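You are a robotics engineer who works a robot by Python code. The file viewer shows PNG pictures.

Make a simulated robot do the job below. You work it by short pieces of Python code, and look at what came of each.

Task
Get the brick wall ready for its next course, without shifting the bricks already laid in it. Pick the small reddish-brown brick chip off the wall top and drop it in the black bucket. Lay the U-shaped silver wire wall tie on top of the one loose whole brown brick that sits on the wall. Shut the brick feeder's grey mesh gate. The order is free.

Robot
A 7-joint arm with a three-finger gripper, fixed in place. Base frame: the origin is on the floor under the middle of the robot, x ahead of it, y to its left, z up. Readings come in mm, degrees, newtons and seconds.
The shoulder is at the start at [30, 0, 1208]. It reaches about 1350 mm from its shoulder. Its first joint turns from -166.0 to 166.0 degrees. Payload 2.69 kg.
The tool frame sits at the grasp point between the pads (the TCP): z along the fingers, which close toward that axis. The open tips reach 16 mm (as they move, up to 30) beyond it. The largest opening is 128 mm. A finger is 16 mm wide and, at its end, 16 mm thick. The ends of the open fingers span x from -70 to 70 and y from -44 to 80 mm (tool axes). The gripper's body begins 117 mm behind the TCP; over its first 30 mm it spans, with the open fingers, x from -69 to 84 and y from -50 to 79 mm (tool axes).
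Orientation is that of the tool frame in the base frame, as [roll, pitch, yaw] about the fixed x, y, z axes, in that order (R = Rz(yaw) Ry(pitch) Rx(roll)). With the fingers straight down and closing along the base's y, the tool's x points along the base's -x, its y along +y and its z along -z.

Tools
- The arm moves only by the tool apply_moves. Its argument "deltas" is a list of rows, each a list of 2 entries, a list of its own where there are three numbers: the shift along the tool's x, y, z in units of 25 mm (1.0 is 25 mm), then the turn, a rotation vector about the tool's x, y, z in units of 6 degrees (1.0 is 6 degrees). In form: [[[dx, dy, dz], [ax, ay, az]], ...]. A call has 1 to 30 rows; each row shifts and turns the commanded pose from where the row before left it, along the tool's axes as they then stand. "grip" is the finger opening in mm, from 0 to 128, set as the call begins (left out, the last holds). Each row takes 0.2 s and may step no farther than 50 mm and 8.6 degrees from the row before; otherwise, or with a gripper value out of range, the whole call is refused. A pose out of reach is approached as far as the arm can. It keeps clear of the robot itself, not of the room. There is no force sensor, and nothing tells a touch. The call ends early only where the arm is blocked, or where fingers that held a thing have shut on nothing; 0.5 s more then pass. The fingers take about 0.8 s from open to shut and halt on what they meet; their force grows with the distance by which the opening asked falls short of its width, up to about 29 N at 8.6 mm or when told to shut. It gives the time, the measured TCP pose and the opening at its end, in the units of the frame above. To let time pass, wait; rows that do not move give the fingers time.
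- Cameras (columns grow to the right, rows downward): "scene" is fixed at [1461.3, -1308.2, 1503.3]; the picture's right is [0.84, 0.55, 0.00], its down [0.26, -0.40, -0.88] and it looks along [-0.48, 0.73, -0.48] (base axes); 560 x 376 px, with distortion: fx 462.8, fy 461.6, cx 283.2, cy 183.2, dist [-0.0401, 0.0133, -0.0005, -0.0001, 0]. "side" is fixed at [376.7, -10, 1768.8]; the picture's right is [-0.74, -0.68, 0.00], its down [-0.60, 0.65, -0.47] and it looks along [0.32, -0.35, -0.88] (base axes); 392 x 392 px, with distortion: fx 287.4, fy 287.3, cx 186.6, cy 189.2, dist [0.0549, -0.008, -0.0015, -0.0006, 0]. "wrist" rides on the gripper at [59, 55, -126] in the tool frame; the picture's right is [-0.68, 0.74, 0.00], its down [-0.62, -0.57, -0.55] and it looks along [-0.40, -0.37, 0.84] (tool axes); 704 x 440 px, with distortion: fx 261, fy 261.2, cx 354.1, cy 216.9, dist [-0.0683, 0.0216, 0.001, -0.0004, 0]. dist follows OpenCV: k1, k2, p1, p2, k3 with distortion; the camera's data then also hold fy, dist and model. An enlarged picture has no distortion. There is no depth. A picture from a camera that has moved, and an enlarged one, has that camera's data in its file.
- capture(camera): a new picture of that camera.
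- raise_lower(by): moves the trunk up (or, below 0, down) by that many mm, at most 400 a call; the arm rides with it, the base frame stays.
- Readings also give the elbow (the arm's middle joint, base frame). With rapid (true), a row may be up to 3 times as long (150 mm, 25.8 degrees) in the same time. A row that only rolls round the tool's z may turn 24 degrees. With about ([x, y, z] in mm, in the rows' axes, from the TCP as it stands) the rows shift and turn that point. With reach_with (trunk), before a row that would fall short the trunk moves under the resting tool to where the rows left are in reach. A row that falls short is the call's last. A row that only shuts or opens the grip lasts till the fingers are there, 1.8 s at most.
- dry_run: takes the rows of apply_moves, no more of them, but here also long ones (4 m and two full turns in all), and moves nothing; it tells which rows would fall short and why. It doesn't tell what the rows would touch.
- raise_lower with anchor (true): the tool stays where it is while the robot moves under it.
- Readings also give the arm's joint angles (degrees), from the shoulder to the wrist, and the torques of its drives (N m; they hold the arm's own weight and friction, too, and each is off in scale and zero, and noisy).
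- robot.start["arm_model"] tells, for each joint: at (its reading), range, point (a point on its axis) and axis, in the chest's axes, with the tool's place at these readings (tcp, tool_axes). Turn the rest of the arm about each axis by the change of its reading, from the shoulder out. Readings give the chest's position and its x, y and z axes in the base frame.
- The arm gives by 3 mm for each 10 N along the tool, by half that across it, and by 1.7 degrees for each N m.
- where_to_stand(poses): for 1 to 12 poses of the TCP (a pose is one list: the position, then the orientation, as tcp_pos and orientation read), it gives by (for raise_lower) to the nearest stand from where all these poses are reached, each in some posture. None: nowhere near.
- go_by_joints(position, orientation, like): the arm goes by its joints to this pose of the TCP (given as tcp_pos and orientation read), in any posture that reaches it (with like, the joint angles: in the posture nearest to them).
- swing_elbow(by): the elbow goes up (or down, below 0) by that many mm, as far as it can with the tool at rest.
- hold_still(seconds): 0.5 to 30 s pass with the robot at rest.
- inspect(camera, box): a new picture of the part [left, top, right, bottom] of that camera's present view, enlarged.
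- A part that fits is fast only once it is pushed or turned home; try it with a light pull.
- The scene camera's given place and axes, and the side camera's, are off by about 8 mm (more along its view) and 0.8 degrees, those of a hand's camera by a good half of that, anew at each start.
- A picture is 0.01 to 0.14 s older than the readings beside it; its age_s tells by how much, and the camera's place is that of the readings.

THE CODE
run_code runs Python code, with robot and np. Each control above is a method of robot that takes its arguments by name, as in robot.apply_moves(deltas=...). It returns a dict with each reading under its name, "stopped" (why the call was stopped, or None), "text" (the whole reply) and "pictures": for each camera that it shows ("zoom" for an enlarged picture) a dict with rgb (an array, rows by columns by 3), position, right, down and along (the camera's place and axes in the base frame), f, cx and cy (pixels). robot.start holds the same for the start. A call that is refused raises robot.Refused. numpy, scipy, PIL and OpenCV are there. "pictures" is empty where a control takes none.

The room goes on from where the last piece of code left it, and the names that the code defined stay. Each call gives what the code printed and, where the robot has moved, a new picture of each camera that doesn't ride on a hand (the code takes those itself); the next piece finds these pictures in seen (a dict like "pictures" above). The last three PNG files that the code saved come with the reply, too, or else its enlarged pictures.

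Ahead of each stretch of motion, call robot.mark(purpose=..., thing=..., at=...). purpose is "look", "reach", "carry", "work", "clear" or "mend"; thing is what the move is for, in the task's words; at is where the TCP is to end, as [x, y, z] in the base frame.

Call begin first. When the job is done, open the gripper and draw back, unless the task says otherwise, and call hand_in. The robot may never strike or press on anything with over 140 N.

Request:
begin()

```text
The code runs in /workdir/runs/start0.
time_s: 0.0
tcp_pos: [601.2, -536.4, 1242.5]
orientation: [-179.9, 0.0, -179.9]
finger_gap: 127.9
joint angles: [43.2, 20.3, 15.3, 75.7, 0.0, 68.7, -43.1]
joint torques: [-4.65, -39.41, -28.24, -19.83, -0.06, 0.04, -0.17]
elbow: [244.2, -200.4, 1662.1]
trunk travel left (down, up): [-155.0, 195.0]
chest position: [0.6, 0.0, 1208.1]
chest axes: [[1.0, -0.0001, -0.0001], [0.0001, 1.0, 0.0001], [0.0001, -0.0001, 1.0]]
at 0 s; pictures: scene, side
```

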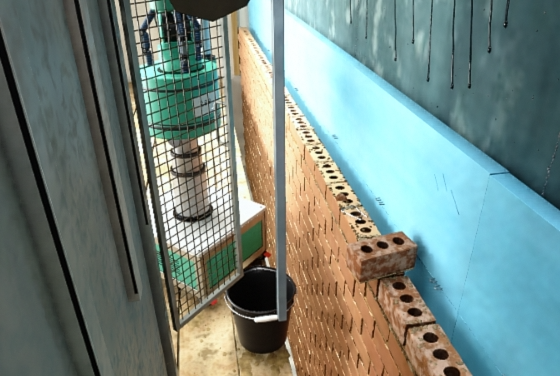

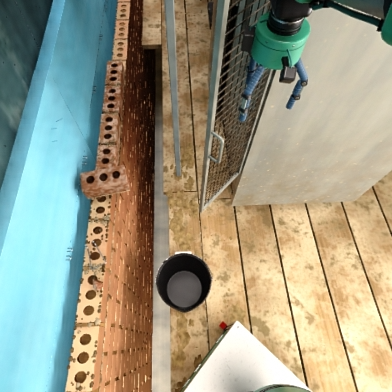

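```python
print(robot.start.keys())
print(robot.start['arm_model'])
print(robot.start['text'])
from PIL import Image
def save(p,name,scale=1):
    im=Image.fromarray(np.asarray(p['rgb']).astype(np.uint8))
    if scale!=1: im=im.resize((im.width*scale,im.height*scale),Image.LANCZOS)
    im.save(name)
P={}
for c in ['scene','side','wrist']:
    r=robot.capture(camera=c)
    P[c]=r['pictures'][c]
    print({k:v for k,v in P[c].items() if k!='rgb'})
    save(P[c],c+'.png',2 if c!='side' else 3)
```

```text
dict_keys(['stopped', 'text', 'time_s', 'tcp_pos', 'orientation', 'finger_gap', 'joint angles', 'joint torques', 'elbow', 'trunk travel left (down, up)', 'chest position', 'chest axes', 'pictures', 'arm_model'])
{'at': [43.16, 20.28, 15.28, 75.69, 0.0, 68.74, -43.14], 'range': [[-164.0, 164.0], [-84.0, 118.0], [-26.0, 95.0], [2.0, 147.0], [-164.0, 164.0], [-115.0, 115.0], [-172.0, 172.0]], 'point': [[29.9, 0.1, -177.7], [29.9, 0.1, 0.3], [99.6, -65.2, 258.8], [243.2, -199.9, 456.8], [365.8, -314.8, 439.8], [601.0, -535.4, 314.4], [601.0, -535.4, 244.4]], 'axis': [[0.0001, -0.0001, -1.0], [0.684, 0.7295, 0.0], [0.684, 0.7295, 0.0], [0.684, 0.7295, 0.0], [0.6799, -0.6375, -0.3624], [0.684, 0.7295, 0.0], [0.0001, -0.0002, -1.0]], 'slides': [False, False, False, False, False, False, False], 'tcp': [601.1, -535.4, 34.4], 'tool_axes': [[-1.0, 0.0002, -0.0001], [0.0002, 1.0, -0.0002], [0.0001, -0.0002, -1.0]]}
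time_s: 0.0
tcp_pos: [601.2, -536.4, 1242.5]
orientation: [-179.9, 0.0, -179.9]
finger_gap: 127.9
joint angles: [43.2, 20.3, 15.3, 75.7, 0.0, 68.7, -43.1]
joint torques: [-4.65, -39.41, -28.24, -19.83, -0.06, 0.04, -0.17]
elbow: [244.2, -200.4, 1662.1]
trunk travel left (down, up): [-155.0, 195.0]
chest position: [0.6, 0.0, 1208.1]
chest axes: [[1.0, -0.0001, -0.0001], [0.0001, 1.0, 0.0001], [0.0001, -0.0001, 1.0]]
{'position': array([ 1461.3, -1308.2,  1503.3]), 'right': array([0.8359, 0.5488, 0.    ]), 'down': array([ 0.2618, -0.3987, -0.8789]), 'along': array([-0.4824,  0.7347, -0.4769]), 'f': 462.8, 'cx': 283.2, 'cy': 183.2, 'fy': 461.6, 'dist': array([-0.0401,  0.0133, -0.0005, -0.0001,  0.    ]), 'model': 'radial', 'age_s': 0.097}
{'position': array([ 376.7,  -10. , 1768.8]), 'right': array([-0.7358, -0.6772,  0.    ]), 'down': array([-0.597 ,  0.6486, -0.4721]), 'along': array([ 0.3197, -0.3474, -0.8815]), 'f': 287.4, 'cx': 186.6, 'cy': 189.2, 'fy': 287.3, 'dist': array([ 0.0549, -0.008 , -0.0015, -0.0006,  0.    ]), 'model': 'radial', 'age_s': 0.063}
{'position': array([ 542. , -480.9, 1368.1]), 'right': array([ 0.6761,  0.7368, -0.    ]), 'down': array([ 0.6159, -0.5651,  0.549 ]), 'along': array([ 0.4044, -0.3712, -0.8359]), 'f': 261.0, 'cx': 354.1, 'cy': 216.9, 'fy': 261.2, 'dist': array([-0.0683,  0.0216,  0.001 , -0.0004,  0.    ]), 'model': 'radial', 'age_s': 0.027}
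at 0 s; pictures: scene.png, side.png, wrist.png
```

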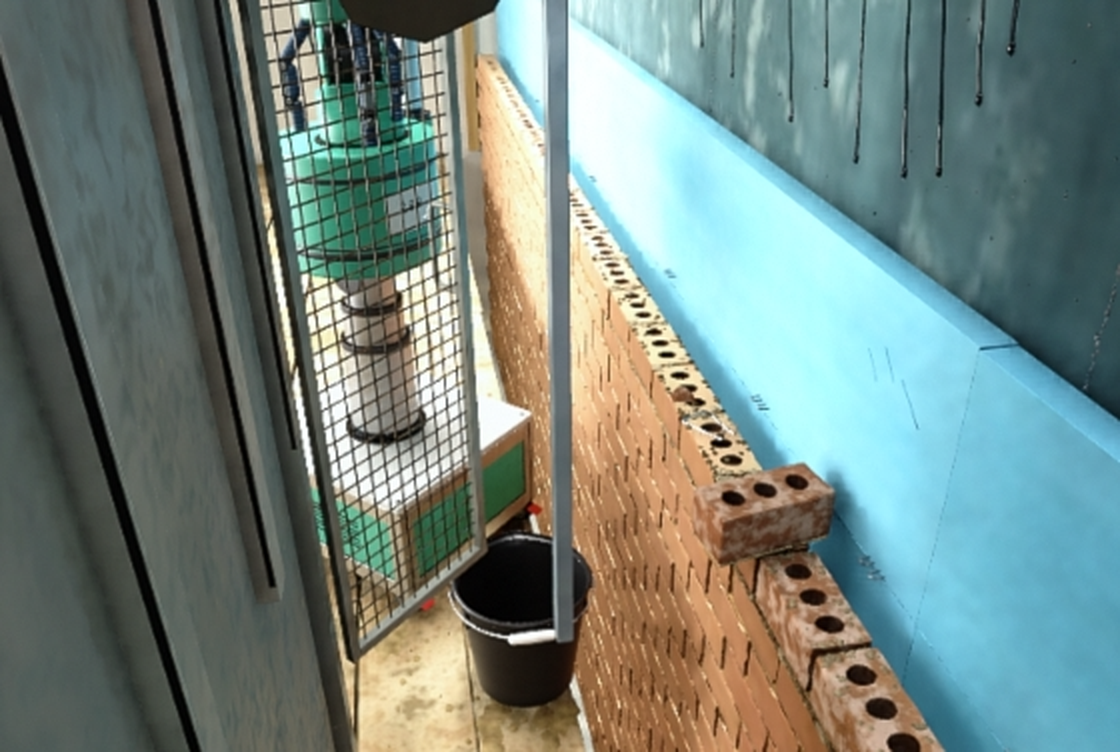

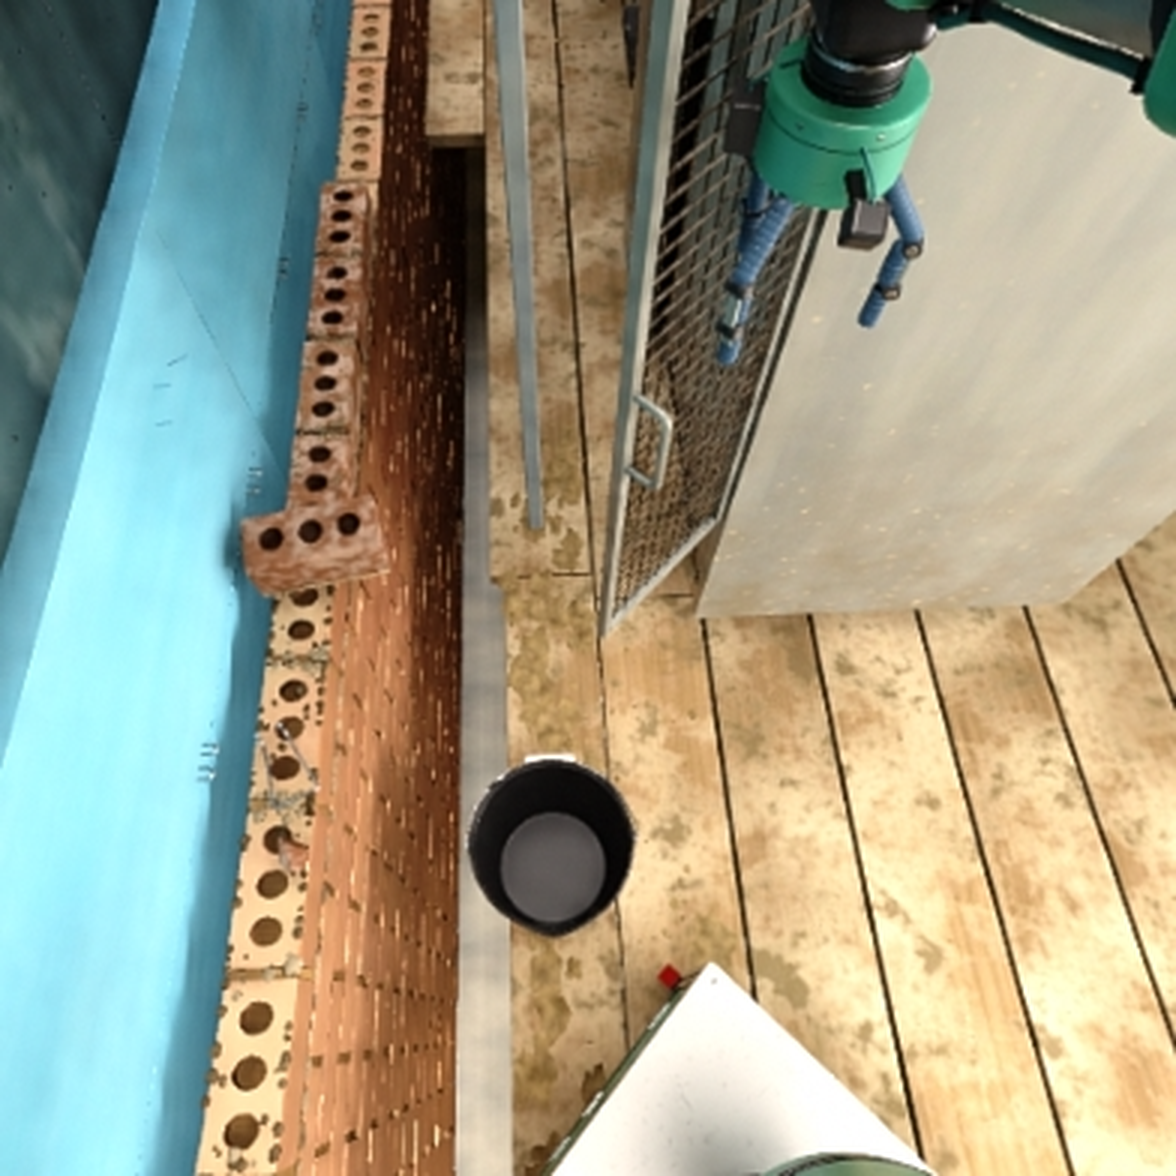

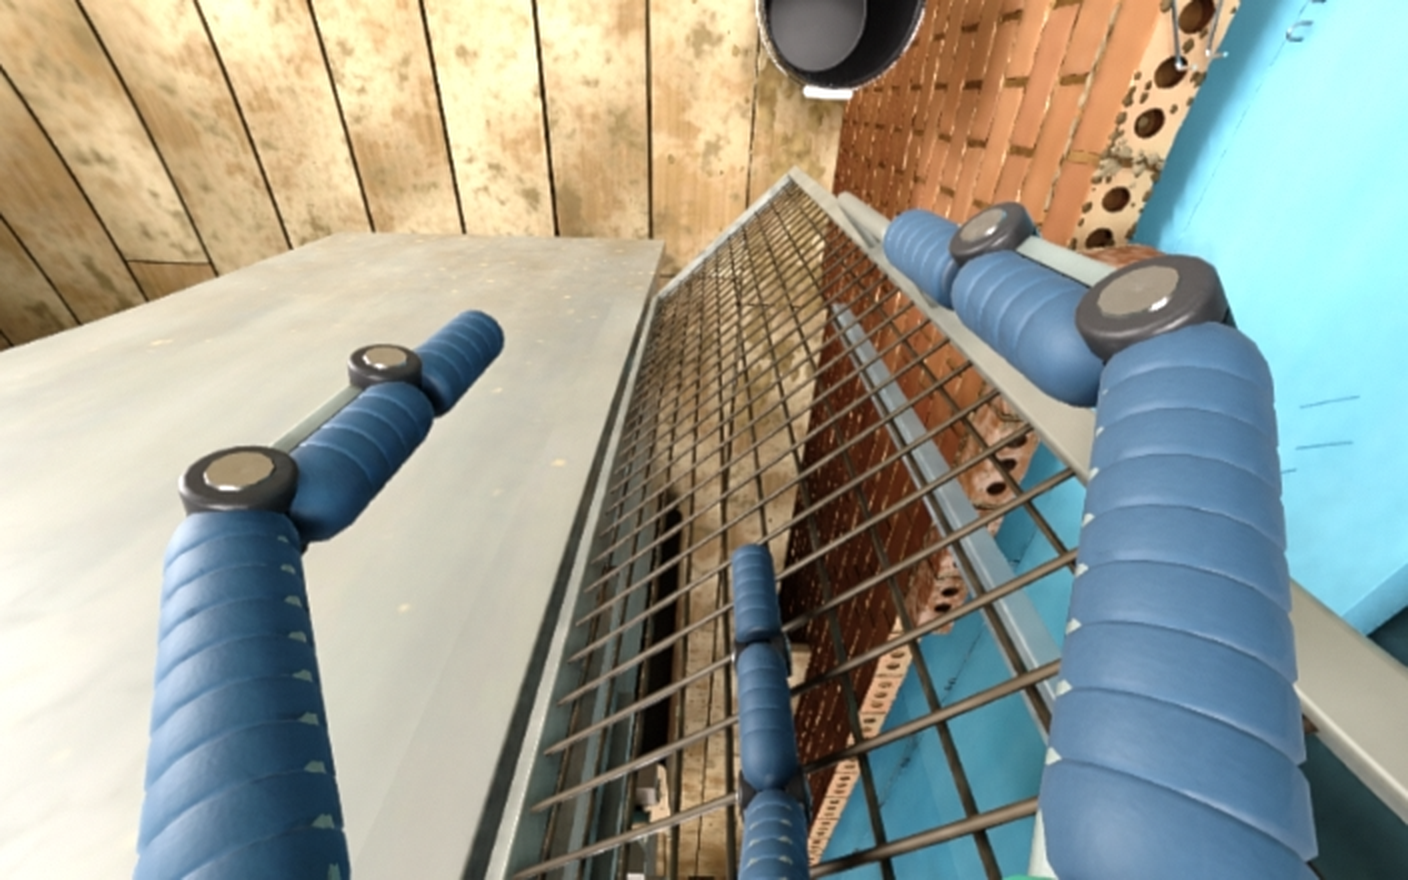

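```python
Z={}
def zoom(cam,box,name):
    r=robot.inspect(camera=cam,box=box)
    p=r['pictures']['zoom']; Z[name]=p
    print(name,p['rgb'].shape,{k:v for k,v in p.items() if k!='rgb'})
    save(p,name+'.png')
    return p
zoom('side',[65,232,130,297],'s1')
zoom('scene',[320,180,385,245],'c1')
zoom('side',[70,150,135,215],'s2')
```

```text
s1 (392, 392, 3) {'position': array([ 376.7,  -10. , 1768.8]), 'right': array([-0.7358, -0.6772,  0.    ]), 'down': array([-0.597 ,  0.6486, -0.4721]), 'along': array([ 0.3197, -0.3474, -0.8815]), 'f': 1744.8, 'cx': 731.3, 'cy': -257.7, 'age_s': 0.063}
c1 (375, 560, 3) {'position': array([ 1461.3, -1308.2,  1503.3]), 'right': array([0.8359, 0.5488, 0.    ]), 'down': array([ 0.2618, -0.3987, -0.8789]), 'along': array([-0.4824,  0.7347, -0.4769]), 'f': 2660.6, 'cx': -119.4, 'cy': 18.2, 'age_s': 0.097}
s2 (392, 392, 3) {'position': array([ 376.7,  -10. , 1768.8]), 'right': array([-0.7358, -0.6772,  0.    ]), 'down': array([-0.597 ,  0.6486, -0.4721]), 'along': array([ 0.3197, -0.3474, -0.8815]), 'f': 1738.1, 'cx': 700.4, 'cy': 236.0, 'age_s': 0.063}
at 0 s; pictures: s1.png, c1.png, s2.png
```

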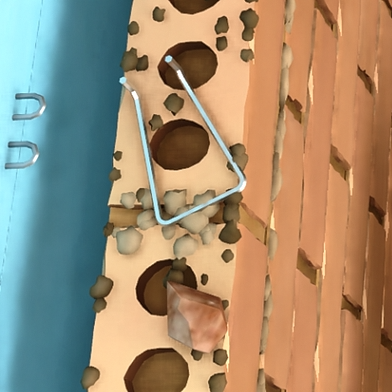

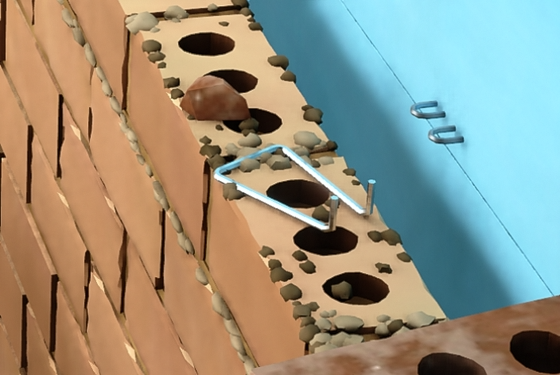

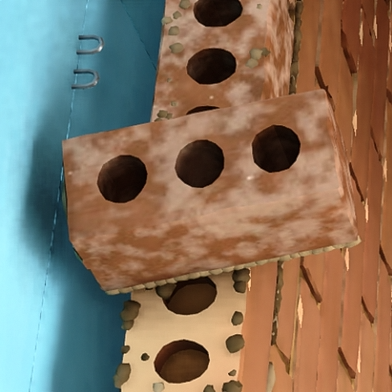

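```python
import cv2
np.set_printoptions(precision=1,suppress=True)
def ray(p,u,v):
    fx=p['f']; fy=p.get('fy',fx)
    if 'dist' in p:
        K=np.array([[fx,0,p['cx']],[0,fy,p['cy']],[0,0,1]])
        x,y=cv2.undistortPointsIter(np.array([[[u,v]]],float),K,np.array(p['dist'],float),None,None,(3,100,1e-9))[0,0]
    else:
        x=(u-p['cx'])/fx; y=(v-p['cy'])/fy
    d=np.array(p['right'])*x+np.array(p['down'])*y+np.array(p['along'])
    return np.array(p['position'],float),d/np.linalg.norm(d)
def tri(*obs):
    A=np.zeros((3,3));b=np.zeros(3);rs=[ray(*o) for o in obs]
    for o,d in rs:
        M=np.eye(3)-np.outer(d,d);A+=M;b+=M@o
    x=np.linalg.solve(A,b)
    return x,[round(float(np.linalg.norm(np.cross(x-o,d))),1) for o,d in rs]
def onz(p,u,v,z):
    o,d=ray(p,u,v); return o+d*(z-o[2])/d[2]
def proj(p,X):
    X=np.array(X,float)-p['position']
    c=np.array([X@p['right'],X@p['down'],X@p['along']])
    x,y=c[0]/c[2],c[1]/c[2]
    if 'dist' in p:
        k1,k2,p1,p2,k3=p['dist'];r2=x*x+y*y;k=1+k1*r2+k2*r2*r2
        x,y=x*k+2*p1*x*y+p2*(r2+2*x*x),y*k+p1*(r2+2*y*y)+2*p2*x*y
    return np.array([p['cx']+p['f']*x,p['cy']+p.get('fy',p['f'])*y])
s1,c1=Z['s1'],Z['c1']
for n,a,b in [('tie corner near',(243,186),(217,174)),('tie corner far',(163,223),(282,148)),('tip near',(169,59),(333,198)),('tip far',(124,80),(372,181)),('bend near',(181,74),(330,229)),('bend far',(135,93),(368,215)),('chip',(196,317),(214,99)),('hole',(179,144),(296,194)),('hole2',(188,65),(325,240))]:
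    print(n,*tri((s1,*a),(c1,*b)))
zoom('scene',[340,220,430,290],'c2')
zoom('side',[180,110,260,220],'s3')
zoom('scene',[210,255,310,360],'c3')
```

```text
tie corner near [831.    9.3 598.4] [19.8, 19.8]
tie corner far [851.8  61.3 597.7] [19.9, 19.9]
tip near [923.2 -14.2 624.7] [17.3, 17.3]
tip far [934.9  16.  624.6] [18.0, 18.0]
bend near [921.2 -12.6 600.2] [18.6, 18.6]
bend far [934.1  17.  599. ] [18.1, 18.1]
chip [787.9  85.6 602.3] [21.5, 21.5]
hole [884.3  19.1 596.6] [17.7, 17.7]
hole2 [922.9 -20.6 597.5] [17.6, 17.6]
c2 (375, 560, 3) {'position': array([ 1461.3, -1308.2,  1503.3]), 'right': array([0.8, 0.5, 0. ]), 'down': array([ 0.3, -0.4, -0.9]), 'along': array([-0.5,  0.7, -0.5]), 'f': 2453.1, 'cx': -262.2, 'cy': -195.8, 'age_s': 0.097}
s3 (392, 392, 3) {'position': array([ 376.7,  -10. , 1768.8]), 'right': array([-0.7, -0.7,  0. ]), 'down': array([-0.6,  0.6, -0.5]), 'along': array([ 0.3, -0.3, -0.9]), 'f': 1027.4, 'cx': 76.9, 'cy': 281.7, 'age_s': 0.063}
c3 (375, 560, 3) {'position': array([ 1461.3, -1308.2,  1503.3]), 'right': array([0.8, 0.5, 0. ]), 'down': array([ 0.3, -0.4, -0.9]), 'along': array([-0.5,  0.7, -0.5]), 'f': 1632.8, 'cx': 362.3, 'cy': -254.4, 'age_s': 0.097}
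at 0 s; pictures: c2.png, s3.png, c3.png
```

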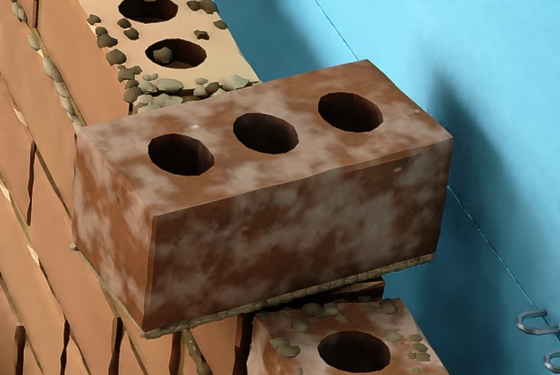

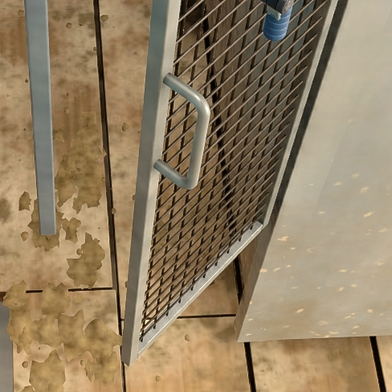

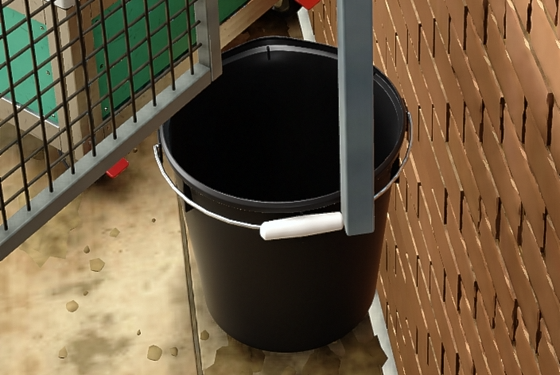

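```python
for n,a,b,c in [('free',(201,211),(242,274),(397,85)),('hinge',(240,173),(177,330),(328,148)),('post',(178.5,176),(282,320),(419,153))]:
    print(n,*tri((P['side'],*a),(P['scene'],*b),(P['wrist'],*c)))
    print('   ',*tri((P['side'],*a),(P['wrist'],*c)),*tri((P['scene'],*b),(P['wrist'],*c)))
zoom('wrist',[520,0,696,110],'w1')
zoom('wrist',[300,60,476,170],'w2')
zoom('scene',[100,0,320,150],'c4')
```

```text
free [ 701.  -440.   551.6] [14.0, 29.0, 15.4]
    [ 688.9 -449.   556.8] [1.6, 1.6] [ 704.8 -432.9  545.8] [21.9, 21.9]
hinge [ 695.1 -720.5  551.9] [16.8, 27.5, 11.1]
    [ 679.6 -718.5  579.4] [1.3, 1.3] [ 699.8 -714.1  546. ] [19.0, 19.0]
post [ 913.3 -516.2  533. ] [11.5, 20.5, 9.3]
    [ 900.9 -520.7  542.6] [0.3, 0.3] [ 917.4 -510.9  529.2] [14.6, 14.6]
w1 (442, 704, 3) {'position': array([ 542. , -480.9, 1368.1]), 'right': array([ 0.7,  0.7, -0. ]), 'down': array([ 0.6, -0.6,  0.5]), 'along': array([ 0.4, -0.4, -0.8]), 'f': 968.6, 'cx': -635.7, 'cy': 853.1, 'age_s': 0.027}
w2 (442, 704, 3) {'position': array([ 542. , -480.9, 1368.1]), 'right': array([ 0.7,  0.7, -0. ]), 'down': array([ 0.6, -0.6,  0.5]), 'along': array([ 0.4, -0.4, -0.8]), 'f': 995.9, 'cx': 216.5, 'cy': 621.2, 'age_s': 0.027}
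c4 (375, 560, 3) {'position': array([ 1461.3, -1308.2,  1503.3]), 'right': array([0.8, 0.5, 0. ]), 'down': array([ 0.3, -0.4, -0.9]), 'along': array([-0.5,  0.7, -0.5]), 'f': 1140.9, 'cx': 462.5, 'cy': 457.5, 'age_s': 0.097}
at 0 s; pictures: w1.png, w2.png, c4.png
```

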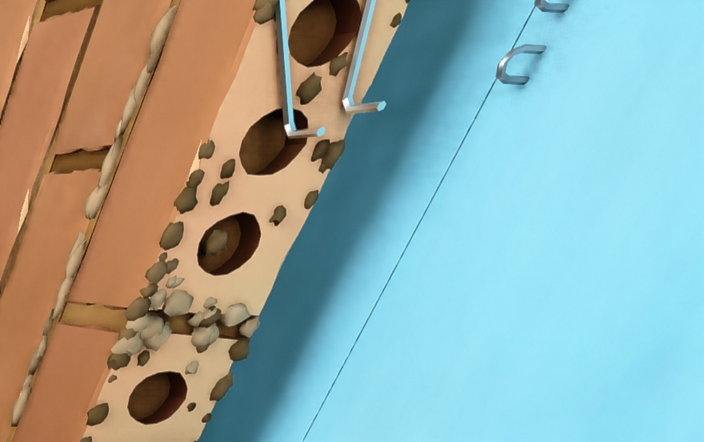

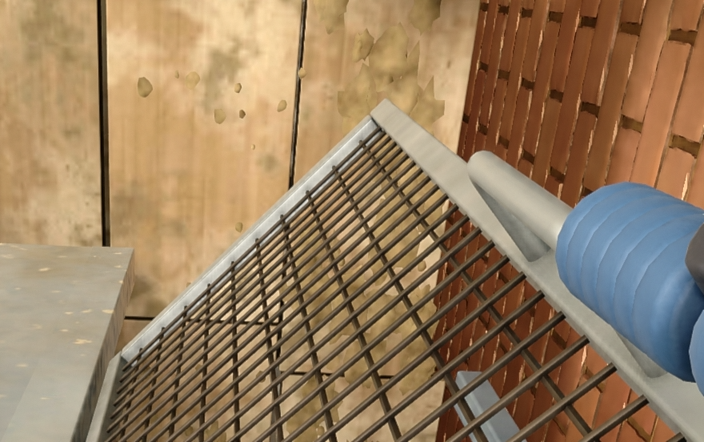

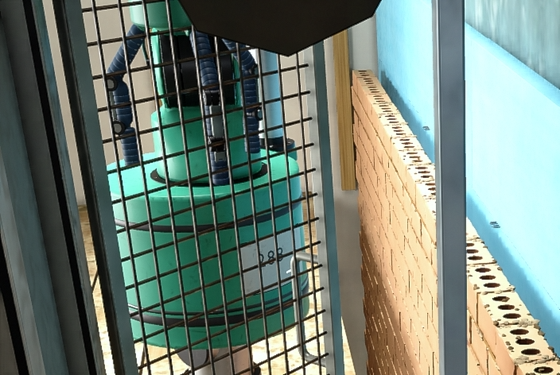

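```python
zoom('side',[230,60,310,140],'s4')
zoom('scene',[160,250,310,350],'c5')
zoom('side',[145,240,245,340],'s5')
```

```text
s4 (392, 392, 3) {'position': array([ 376.7,  -10. , 1768.8]), 'right': array([-0.7, -0.7,  0. ]), 'down': array([-0.6,  0.6, -0.5]), 'along': array([ 0.3, -0.3, -0.9]), 'f': 1421.8, 'cx': -212.1, 'cy': 631.4, 'age_s': 0.063}
c5 (375, 560, 3) {'position': array([ 1461.3, -1308.2,  1503.3]), 'right': array([0.8, 0.5, 0. ]), 'down': array([ 0.3, -0.4, -0.9]), 'along': array([-0.5,  0.7, -0.5]), 'f': 1710.9, 'cx': 459.6, 'cy': -248.0, 'age_s': 0.097}
s5 (392, 392, 3) {'position': array([ 376.7,  -10. , 1768.8]), 'right': array([-0.7, -0.7,  0. ]), 'down': array([-0.6,  0.6, -0.5]), 'along': array([ 0.3, -0.3, -0.9]), 'f': 1130.8, 'cx': 163.0, 'cy': -196.9, 'age_s': 0.063}
at 0 s; pictures: s4.png, c5.png, s5.png
```

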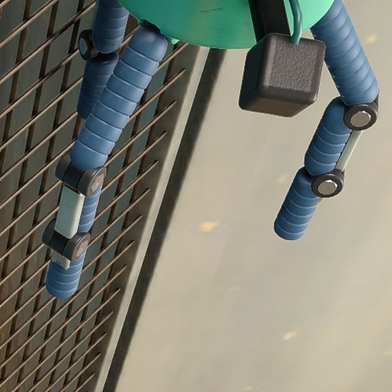

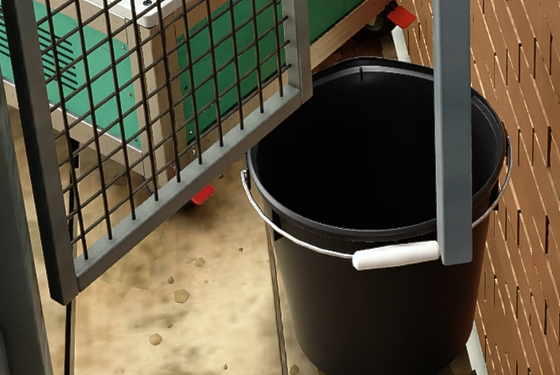

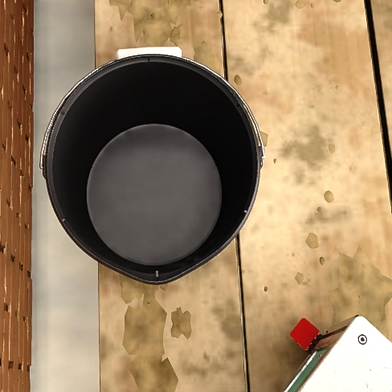

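```python
zoom('side',[150,0,280,130],'s6')
zoom('scene',[190,80,280,160],'c6')
zoom('wrist',[350,0,500,94],'w3')
```

```text
s6 (392, 392, 3) {'position': array([ 376.7,  -10. , 1768.8]), 'right': array([-0.7, -0.7,  0. ]), 'down': array([-0.6,  0.6, -0.5]), 'along': array([ 0.3, -0.3, -0.9]), 'f': 872.4, 'cx': 110.6, 'cy': 565.2, 'age_s': 0.063}
c6 (375, 560, 3) {'position': array([ 1461.3, -1308.2,  1503.3]), 'right': array([0.8, 0.5, 0. ]), 'down': array([ 0.3, -0.4, -0.9]), 'along': array([-0.5,  0.7, -0.5]), 'f': 2159.5, 'cx': 505.5, 'cy': 483.9, 'age_s': 0.097}
w3 (442, 704, 3) {'position': array([ 542. , -480.9, 1368.1]), 'right': array([ 0.7,  0.7, -0. ]), 'down': array([ 0.6, -0.6,  0.5]), 'along': array([ 0.4, -0.4, -0.8]), 'f': 1108.7, 'cx': 33.8, 'cy': 971.8, 'age_s': 0.027}
at 0 s; pictures: s6.png, c6.png, w3.png
```

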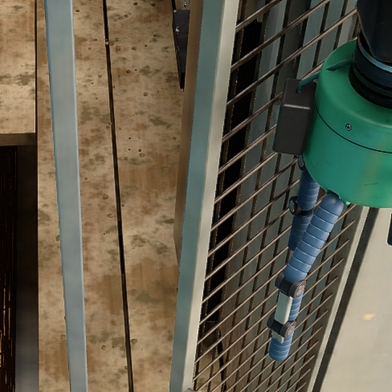

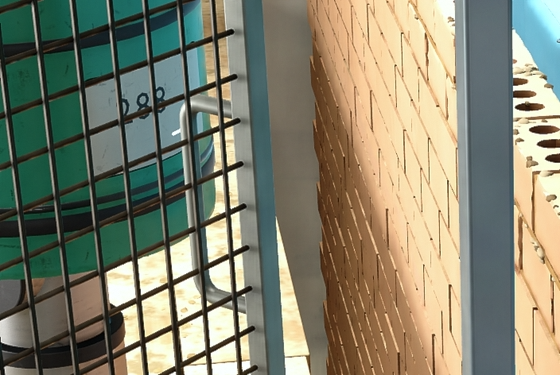

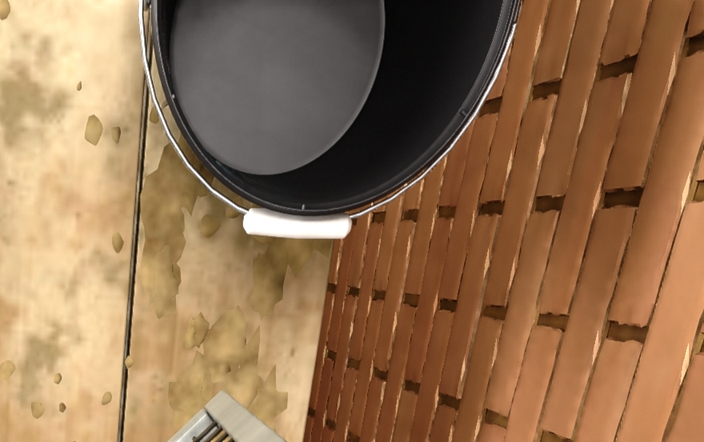

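```python
from scipy.spatial.transform import Rotation as Rot
from scipy.optimize import least_squares
def Rof(o): return Rot.from_euler('xyz',o,degrees=True).as_matrix()
for k in Z: Z[k]['cam']={'s':'side','c':'scene','w':'wrist'}[k[0]]
for k in P: P[k]['cam']=k; Z[k]=P[k]
CAL={c:np.zeros(6) for c in ['scene','side','wrist']}
def corr(p,cal=None):
    cal=CAL if cal is None else cal
    v=cal[p['cam']]
    B=np.array([p['right'],p['down'],p['along']]).T
    U,_,Vt=np.linalg.svd(B);B=U@Vt
    B2=B@Rot.from_rotvec(np.radians(v[3:])).as_matrix()
    q=dict(p);q['position']=np.array(p['position'])+B@v[:3];q['right'],q['down'],q['along']=B2.T
    return q
OBS={
'tcn':[('s1',243,186),('c1',217,174)],
'tcf':[('s1',163,223),('c1',282,148)],
'tipn':[('s1',169,59),('c1',333,198),('w1',321,131)],
'tipf':[('s1',124,80),('c1',372,181),('w1',381,106)],
'bendn':[('s1',181,74),('c1',330,229),('w1',290,131)],
'bendf':[('s1',135,93),('c1',368,215),('w1',347,105)],
'h1':[('s1',179,144),('c1',296,194),('w1',325,30)],
'h2':[('s1',188,65),('c1',325,240),('w1',273,141)],
'h3':[('c1',356,289),('w1',229,243)],
'bh1':[('s2',122,179),('c2',350,112)],
'bh2':[('s2',199.5,163.5),('c2',265.5,133)],
'bh3':[('s2',276,148),('c2',181,154)],
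'bc1':[('s2',63,141),('c2',453,137)],
'bc2':[('s2',325,89),('c2',154,216)],
'grip':[('c5',356,261),('w3',246,223),('s5',181,52)],
'post':[('s3',48,233),('c5',456,260),('w2',470,374)],
'spout':[('s5',157,273),('c5',361,72)],
'red':[('s5',304,333),('c5',402,17)],
'f1':[('s4',62,286),('c4',254,150)],
'f2':[('s4',289,229),('c4',130,163)],
}
KNOWN={}
def ba(OBS,KNOWN={},verbose=True):
    names=list(OBS);X0=[]
    for n in names:
        X0.append(tri(*[(corr(Z[k]),u,v) for k,u,v in OBS[n]])[0] if len(OBS[n])>1 else KNOWN[n][0])
    cams=['scene','side','wrist'];sig={'scene':[5,5,8,.5,.5,.5],'side':[5,5,8,.5,.5,.5],'wrist':[2.7,2.7,4,.27,.27,.27]}
    def res(x,det=False):
        cal={c:x[6*i:6*i+6] for i,c in enumerate(cams)};X=x[18:].reshape(-1,3)
        r=[cal[c]/sig[c] for c in cams];cache={};D={}
        for n,Xi in zip(names,X):
            for k,u,v in OBS[n]:
                if k not in cache: cache[k]=corr(Z[k],cal)
                q=cache[k];e=proj(q,Xi)-[u,v]
                dist=np.linalg.norm(Xi-q['position'])
                s=np.hypot(1.5,q['f']*(0.7 if q['cam']=='wrist' else 0.5)/dist)
                if n in LOOSE: s*=3
                r.append(e/s);D.setdefault(n,[]).append((k,np.round(e,1).tolist()))
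            if n in KNOWN: r.append((Xi-KNOWN[n][0])/KNOWN[n][1])
        return D if det else np.concatenate(r)
    x0=np.concatenate([CAL[c] for c in cams]+X0)
    s=least_squares(res,x0,loss='soft_l1',f_scale=2.5,x_scale='jac')
    for i,c in enumerate(cams): CAL[c]=s.x[6*i:6*i+6]
    X=dict(zip(names,s.x[18:].reshape(-1,3)))
    if verbose:
        for c in cams: print(c,np.round(CAL[c],2).tolist())
        D=res(s.x,True)
        for n in names: print(n,X[n],D[n])
    return X
LOOSE={'post','f1','f2','grip','red'}
KNOWN={'f1':(np.array([601.2,-536.4+72,1231]),np.array([2,3,3])),'f2':(np.array([601.2-62,-536.4-36,1231]),np.array([3,3,3]))}
X=ba(OBS,KNOWN)
```

```text
scene [-2.52, -0.46, -6.51, 0.32, -1.57, -0.25]
side [3.18, -2.2, 4.42, 0.09, 0.14, 0.26]
wrist [-0.89, 0.66, -0.11, -0.08, -0.13, 0.01]
tcn [806.8 -10.4 619.2] [('s1', [-0.4, -0.1]), ('c1', [-0.4, 0.1])]
tcf [826.6  40.3 619.8] [('s1', [-0.6, -0.1]), ('c1', [-0.6, 0.2])]
tipn [897.9 -32.6 644.9] [('s1', [0.7, 0.1]), ('c1', [0.9, -0.4]), ('w1', [-0.2, -0.1])]
tipf [908.9  -3.2 645.3] [('s1', [-0.0, -0.1]), ('c1', [-0.3, 0.3]), ('w1', [0.3, 0.0])]
bendn [896.3 -31.6 620.8] [('s1', [-0.9, -1.2]), ('c1', [-0.5, 0.5]), ('w1', [-0.2, -1.0])]
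bendf [907.7  -1.8 619.9] [('s1', [0.0, 1.1]), ('c1', [-0.3, -0.3]), ('w1', [0.2, 1.1])]
h1 [859.4  -0.7 618. ] [('s1', [1.4, -0.1]), ('c1', [1.9, -0.5]), ('w1', [-0.3, -0.5])]
h2 [897.3 -38.8 617.5] [('s1', [0.9, 0.7]), ('c1', [0.3, -0.1]), ('w1', [0.5, 0.6])]
h3 [936.  -75.9 616.9] [('c1', [0.1, -0.1]), ('w1', [-0.2, -0.1])]
bh1 [1093.7 -196.   704.4] [('s2', [0.4, 0.1]), ('c2', [0.3, -0.1])]
bh2 [1063.  -241.   704.6] [('s2', [0.4, 0.1]), ('c2', [0.4, -0.1])]
bh3 [1032.9 -285.7  704.9] [('s2', [-0.4, -0.1]), ('c2', [-0.3, 0.1])]
bc1 [1149.7 -187.3  704.7] [('s2', [0.0, 0.0]), ('c2', [0.0, -0.0])]
bc2 [1044.9 -342.8  704.5] [('s2', [-0.5, -0.1]), ('c2', [-0.4, 0.1])]
grip [ 649.4 -345.7  260.8] [('c5', [-0.8, -0.1]), ('w3', [-0.8, -0.2]), ('s5', [-2.2, -0.3])]
post [ 899.2 -523.4  547.5] [('s3', [-2.7, 2.6]), ('c5', [0.3, -0.9]), ('w2', [-2.7, 1.8])]
spout [ 482.9 -120.3  272.4] [('s5', [-0.0, -0.0]), ('c5', [-0.0, 0.0])]
red [416.9 -88.6 301.5] [('s5', [-123.9, -0.4]), ('c5', [-70.3, 0.4])]
f1 [ 601.4 -462.4 1230.6] [('s4', [1.0, -1.9]), ('c4', [-2.6, 1.7])]
f2 [ 539.4 -570.5 1230.5] [('s4', [1.9, -2.4]), ('c4', [-0.4, 2.5])]
at 0 s; pictures: none, as the robot has not moved
```

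```python
del OBS['red']
X=ba(OBS,KNOWN,False);print(CAL)
def T(*o): return tri(*[(corr(Z[k]),u,v) for k,u,v in o])
def OZ(k,u,v,z): return onz(corr(Z[k]),u,v,z)
for n in ['tcn','tcf','tipn','tipf','bendn','bendf','h1','bh1','bh2','bh3']: print(n,X[n])
zt=X['bh2'][2]
print('brick',[OZ('c2',u,v,zt) for u,v in [(80,127),(369,59),(453,137),(154,216)]])
print('chip',T(('s1',196,317),('c1',214,99)))
print('gate free bottom',T(('s3',129,364),('c5',306,98),('w2',385,102)))
print('gate hinge bottom',T(('s3',260,226),('c5',75,285),('w2',122,355)))
print('handle top',T(('s3',203,103),('c6',187,108)),'bottom',T(('s3',191,183),('c6',203,287)))
print('handle root top',T(('s3',168,79),('c6',235,112)),'bottom',T(('s3',158,165),('c6',247,305)))
print('bucket rim',[OZ('s5',u,v,275) for u,v in [(46,168),(259,160),(149,56),(157,283)]])
print('bucket bottom',OZ('s5',154,194,5))
print('feeder corner',OZ('s3',236,343,0),OZ('w2',135,248,0),OZ('side',356,201,0),OZ('wrist',168,117,0))
print('staple',T(('s1',15,95),('c1',461,141)),T(('s1',8,166),('c1',436,104)))
zoom('side',[85,272,109,296],'s7')
zoom('scene',[330,190,354,206],'c7')
zoom('scene',[0,0,300,376],'c8')
```

```text
{'scene': array([-3.1, -1. , -6.2,  0.3, -1.5, -0.3]), 'side': array([ 2.6, -2.4,  2.3,  0. ,  0.2,  0.2]), 'wrist': array([-0.9,  0.4, -0.2, -0.1, -0.1, -0. ])}
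tcn [806.8  -8.8 617.2]
tcf [826.7  42.  617.8]
tipn [898.1 -31.1 643.2]
tipf [909.1  -1.6 643.5]
bendn [896.5 -30.1 619. ]
bendf [907.9  -0.1 618.1]
h1 [859.5   0.9 616.1]
bh1 [1094.1 -194.8  703.2]
bh2 [1063.4 -239.9  703.3]
bh3 [1033.3 -284.7  703.7]
brick [array([ 975.8, -292.6,  703.3]), array([1082.7, -139.5,  703.3]), array([1150. , -185.9,  703.3]), array([1045.4, -341.7,  703.3])]
chip (array([763.4,  65.4, 622.6]), [1.0, 1.0])
gate free bottom (array([ 686.4, -449.1,  553.5]), [3.5, 4.0, 1.7])
gate hinge bottom (array([ 686.7, -720.8,  563.8]), [4.4, 5.8, 1.9])
handle top (array([ 644.6, -456.5, 1120.6]), [0.4, 0.4]) bottom (array([ 643. , -454.9, 1010.8]), [0.7, 0.7])
handle root top (array([ 678.8, -454.2, 1123.9]), [0.6, 0.6]) bottom (array([ 677.2, -453.2, 1006.9]), [0.9, 0.9])
bucket rim [array([ 670., -115.,  275.]), array([ 475.4, -305.9,  275. ]), array([ 671.1, -310.2,  275. ]), array([ 473.5, -110.4,  275. ])]
bucket bottom [ 577.3 -215.3    5. ]
feeder corner [ 704.1 -821.2    0. ] [ 696.1 -773.3    0. ] [  112.5 -1415.7     0. ] [   96.1 -1383.2    -0. ]
staple (array([944.7,  51.4, 658.7]), [1.7, 1.7]) (array([911.8,  83.6, 658.4]), [0.0, 0.0])
s7 (392, 392, 3) {'position': array([ 376.7,  -10. , 1768.8]), 'right': array([-0.7, -0.7,  0. ]), 'down': array([-0.6,  0.6, -0.5]), 'along': array([ 0.3, -0.3, -0.9]), 'f': 4456.4, 'cx': 1570.5, 'cy': -1260.9, 'age_s': 0.063}
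c7 (375, 560, 3) {'position': array([ 1461.3, -1308.2,  1503.3]), 'right': array([0.8, 0.5, 0. ]), 'down': array([ 0.3, -0.4, -0.9]), 'along': array([-0.5,  0.7, -0.5]), 'f': 7035.0, 'cx': -614.2, 'cy': -37.6, 'age_s': 0.097}
c8 (375, 560, 3) {'position': array([ 1461.3, -1308.2,  1503.3]), 'right': array([0.8, 0.5, 0. ]), 'down': array([ 0.3, -0.4, -0.9]), 'along': array([-0.5,  0.7, -0.5]), 'f': 452.6, 'cx': 288.2, 'cy': 182.6, 'age_s': 0.097}
at 0 s; pictures: s7.png, c7.png, c8.png
```

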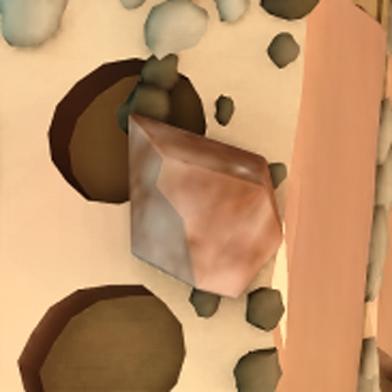

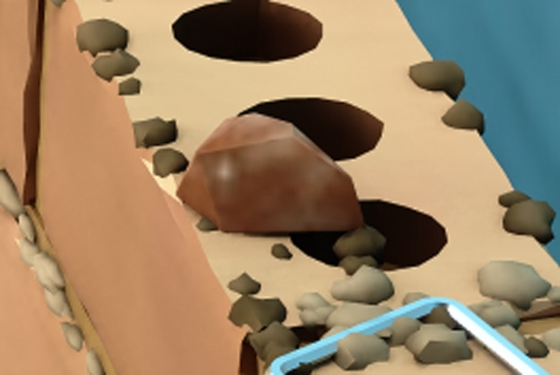

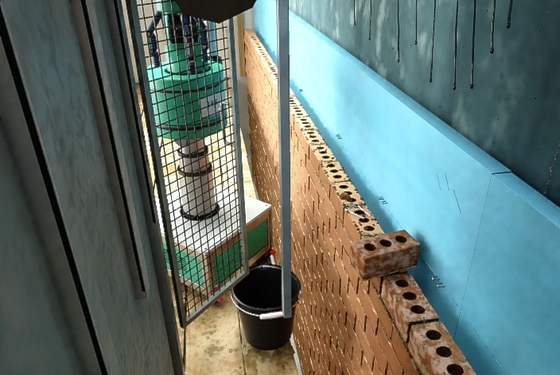

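```python
def zoom(cam,box,name):
    r=robot.inspect(camera=cam,box=box)
    p=r['pictures']['zoom']; p['cam']=cam; Z[name]=p
    save(p,name+'.png')
    return p
for k in ['s7','c7','c8']: Z[k]['cam']={'s':'side','c':'scene'}[k[0]]
zoom('side',[165,155,250,220],'s8');save(Z['s8'],'s8.png',2)
zoom('scene',[140,295,220,349],'c9')
zoom('wrist',[290,110,400,180],'w4')
```

```text
at 0 s; pictures: s8.png, c9.png, w4.png
```

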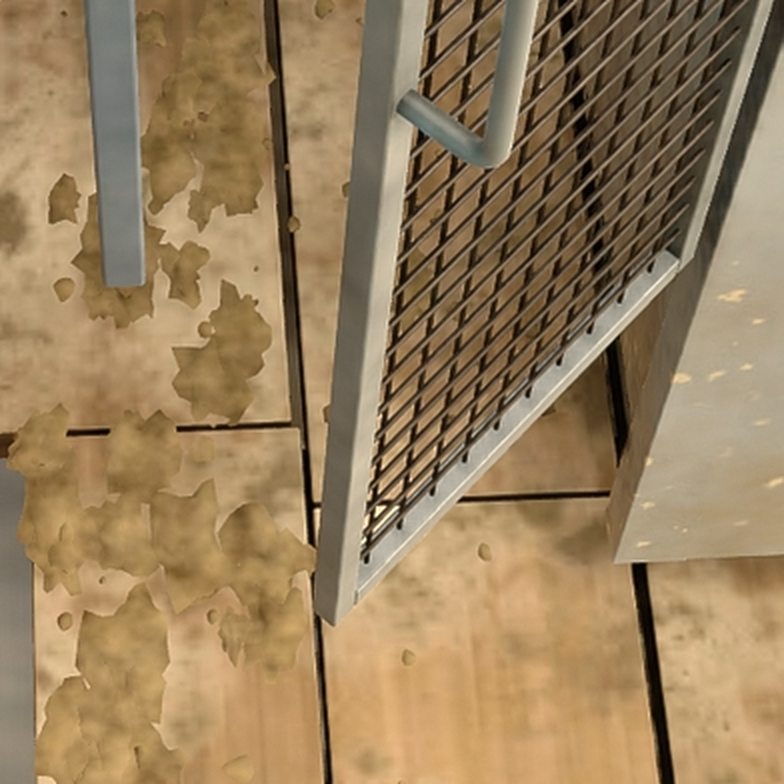

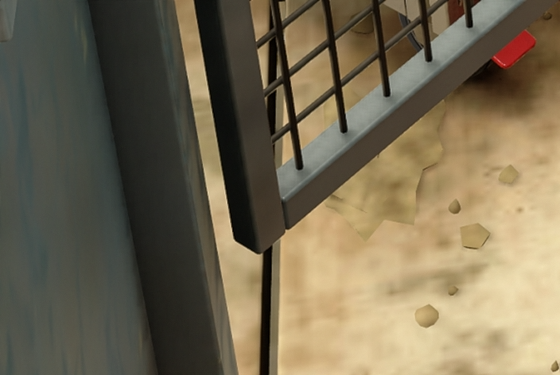

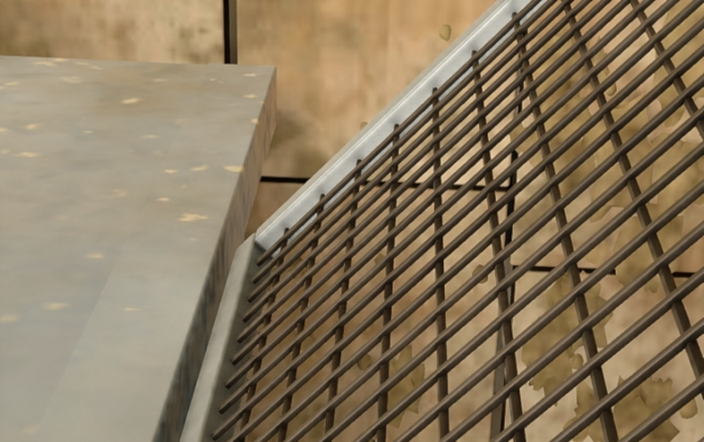

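```python
zoom('scene',[215,255,320,326],'c10');save(Z['c10'],'c10.png',2)
zoom('wrist',[400,130,704,440],'w5')
zoom('wrist',[200,220,420,440],'w6')
```

```text
at 0 s; pictures: c10.png, w5.png, w6.png
```

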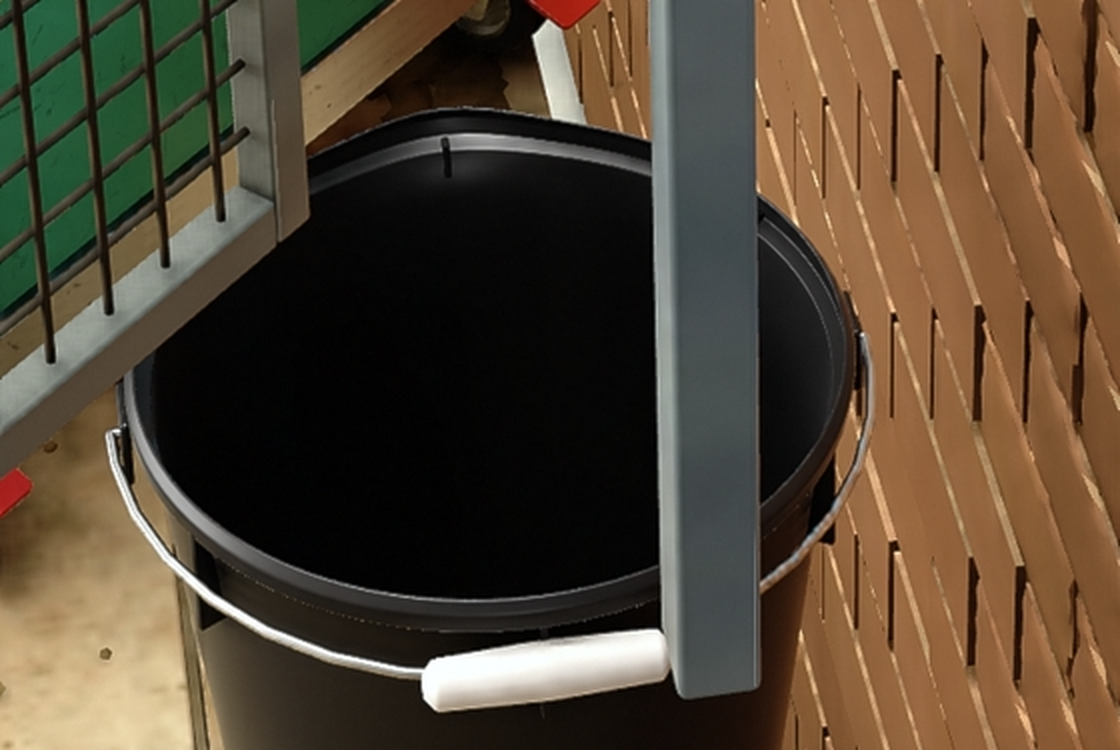

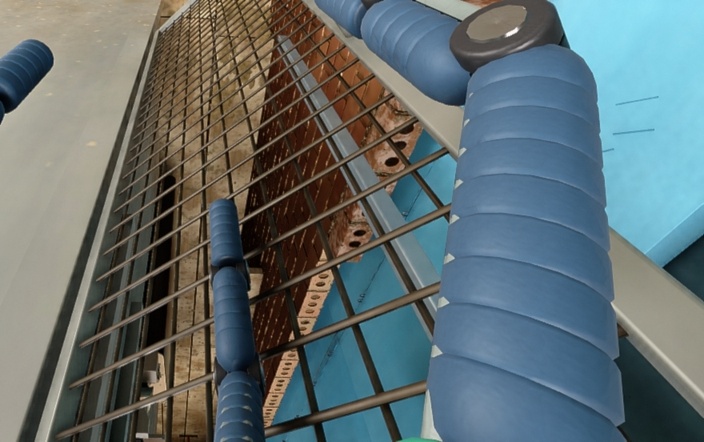

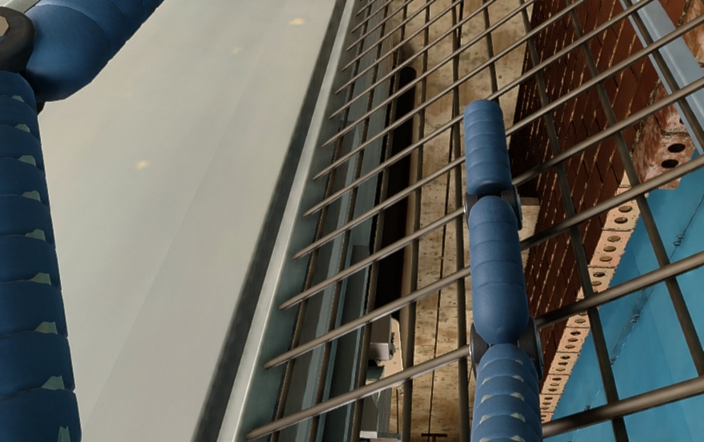

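```python
for k,pts in [('s8',[(204,328.5),(242,275.5),(119,385),(32,144.5),(33,310)]),('c9',[(427,316),(474,236),(455,206),(509,174)]),('w3',[(93,129),(116,134),(118,242),(37,410),(6,368)]),('w2',[(144,87),(220,115),(239,227),(282,105)]),('s5',[(328,196),(312,240),(238,80)])]:
    print(k,[OZ(k,u,v,0)[:2] for u,v in pts])
print('free stile bottom (outer,+x)',T(('s8',157.5,306),('c10',155,108)))
print('free stile bottom (outer,-x)',T(('s8',168,312.5),('w2',386,99)))
print('free stile inner top of rail(-x)',T(('s8',178,296),('w2',372,116)))
print('hinge rail joint(-x)',T(('s8',339,132),('w4',256,235)))
for z in [548,552]:
    print(z,'hinge stile',[OZ('c9',u,v,z)[:2] for u,v in [(234,240),(258,254),(285,232)]],[OZ('s8',u,v,z)[:2] for u,v in [(340,135),(347,128)]])
    print('  post',[OZ('c10',u/2,v/2,z)[:2] for u,v in [(665,668),(680,699),(760,691)]],[OZ('s8',u/2,v/2,z)[:2] for u,v in [(105,287),(143,286)]])
    print('  free',[OZ('s8',u/2,v/2,z)[:2] for u,v in [(315,612),(336,625),(355,606)]])
# blue board top
print('blue',T(('scene',508,172),('side',38,52)) )
n=np.array([1,1,0])/2**.5;t=np.array([1,-1,0])/2**.5
def ONP(k,u,v,nn,c):
    o,d=ray(corr(Z[k]),u,v);return o+d*(c-o@nn)/(d@nn)
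print(ONP('scene',489,174,n,710),ONP('side',50,78,n,710))
```

```text
s8 [array([ 766.8, -666.1]), array([ 779.9, -767.9]), array([ 799.7, -519.9]), array([1162.1, -721.7]), array([ 968.4, -521.4])]
c9 [array([ 369. , -368.7]), array([ 347.7, -303.5]), array([ 319.9, -291.4]), array([ 329.6, -250.8])]
w3 [array([ 510.8, -377.6]), array([ 529.1, -363.5]), array([ 598.5, -419.5]), array([ 656.7, -586.1]), array([ 603.6, -583.2])]
w2 [array([ 570.8, -631.8]), array([ 655.9, -584.3]), array([ 769.4, -654.6]), array([ 699.2, -520.9])]
s5 [array([ 383.6, -389.1]), array([ 362.5, -324.7]), array([ 596.3, -430.7])]
free stile bottom (outer,+x) (array([ 694.8, -446.3,  558.4]), [1.9, 1.9])
free stile bottom (outer,-x) (array([ 681. , -447.4,  563.2]), [1.1, 1.1])
free stile inner top of rail(-x) (array([ 680.8, -461.8,  578.5]), [0.5, 0.5])
hinge rail joint(-x) (array([ 678.2, -713.9,  584.5]), [1.4, 1.4])
548 hinge stile [array([ 673.7, -727.5]), array([ 687.2, -727.3]), array([ 687.6, -712.8])] [array([ 683. , -733.4]), array([ 682.8, -745.5])]
  post [array([ 886.7, -528.2]), array([ 896.6, -535.2]), array([ 912.7, -520.7])] [array([ 903.4, -518.1]), array([ 888.8, -532.2])]
  free [array([ 696. , -451.3]), array([ 683.6, -453. ]), array([ 683.4, -467.2])]
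552 hinge stile [array([ 676.9, -730. ]), array([ 690.5, -729.8]), array([ 690.8, -715.3])] [array([ 682. , -731.1]), array([ 681.8, -743.1])]
  post [array([ 889.1, -531.5]), array([ 899. , -538.5]), array([ 915., -524.])] [array([ 901.7, -516.4]), array([ 887.1, -530.5])]
  free [array([ 695. , -449.8]), array([ 682.6, -451.6]), array([ 682.4, -465.7])]
blue (array([1363.7, -340.4, 1078.9]), [11.9, 11.9])
[1316.1 -312.1 1040.4] [1318.  -313.9 1022.8]
at 0 s; pictures: none, as the robot has not moved
```

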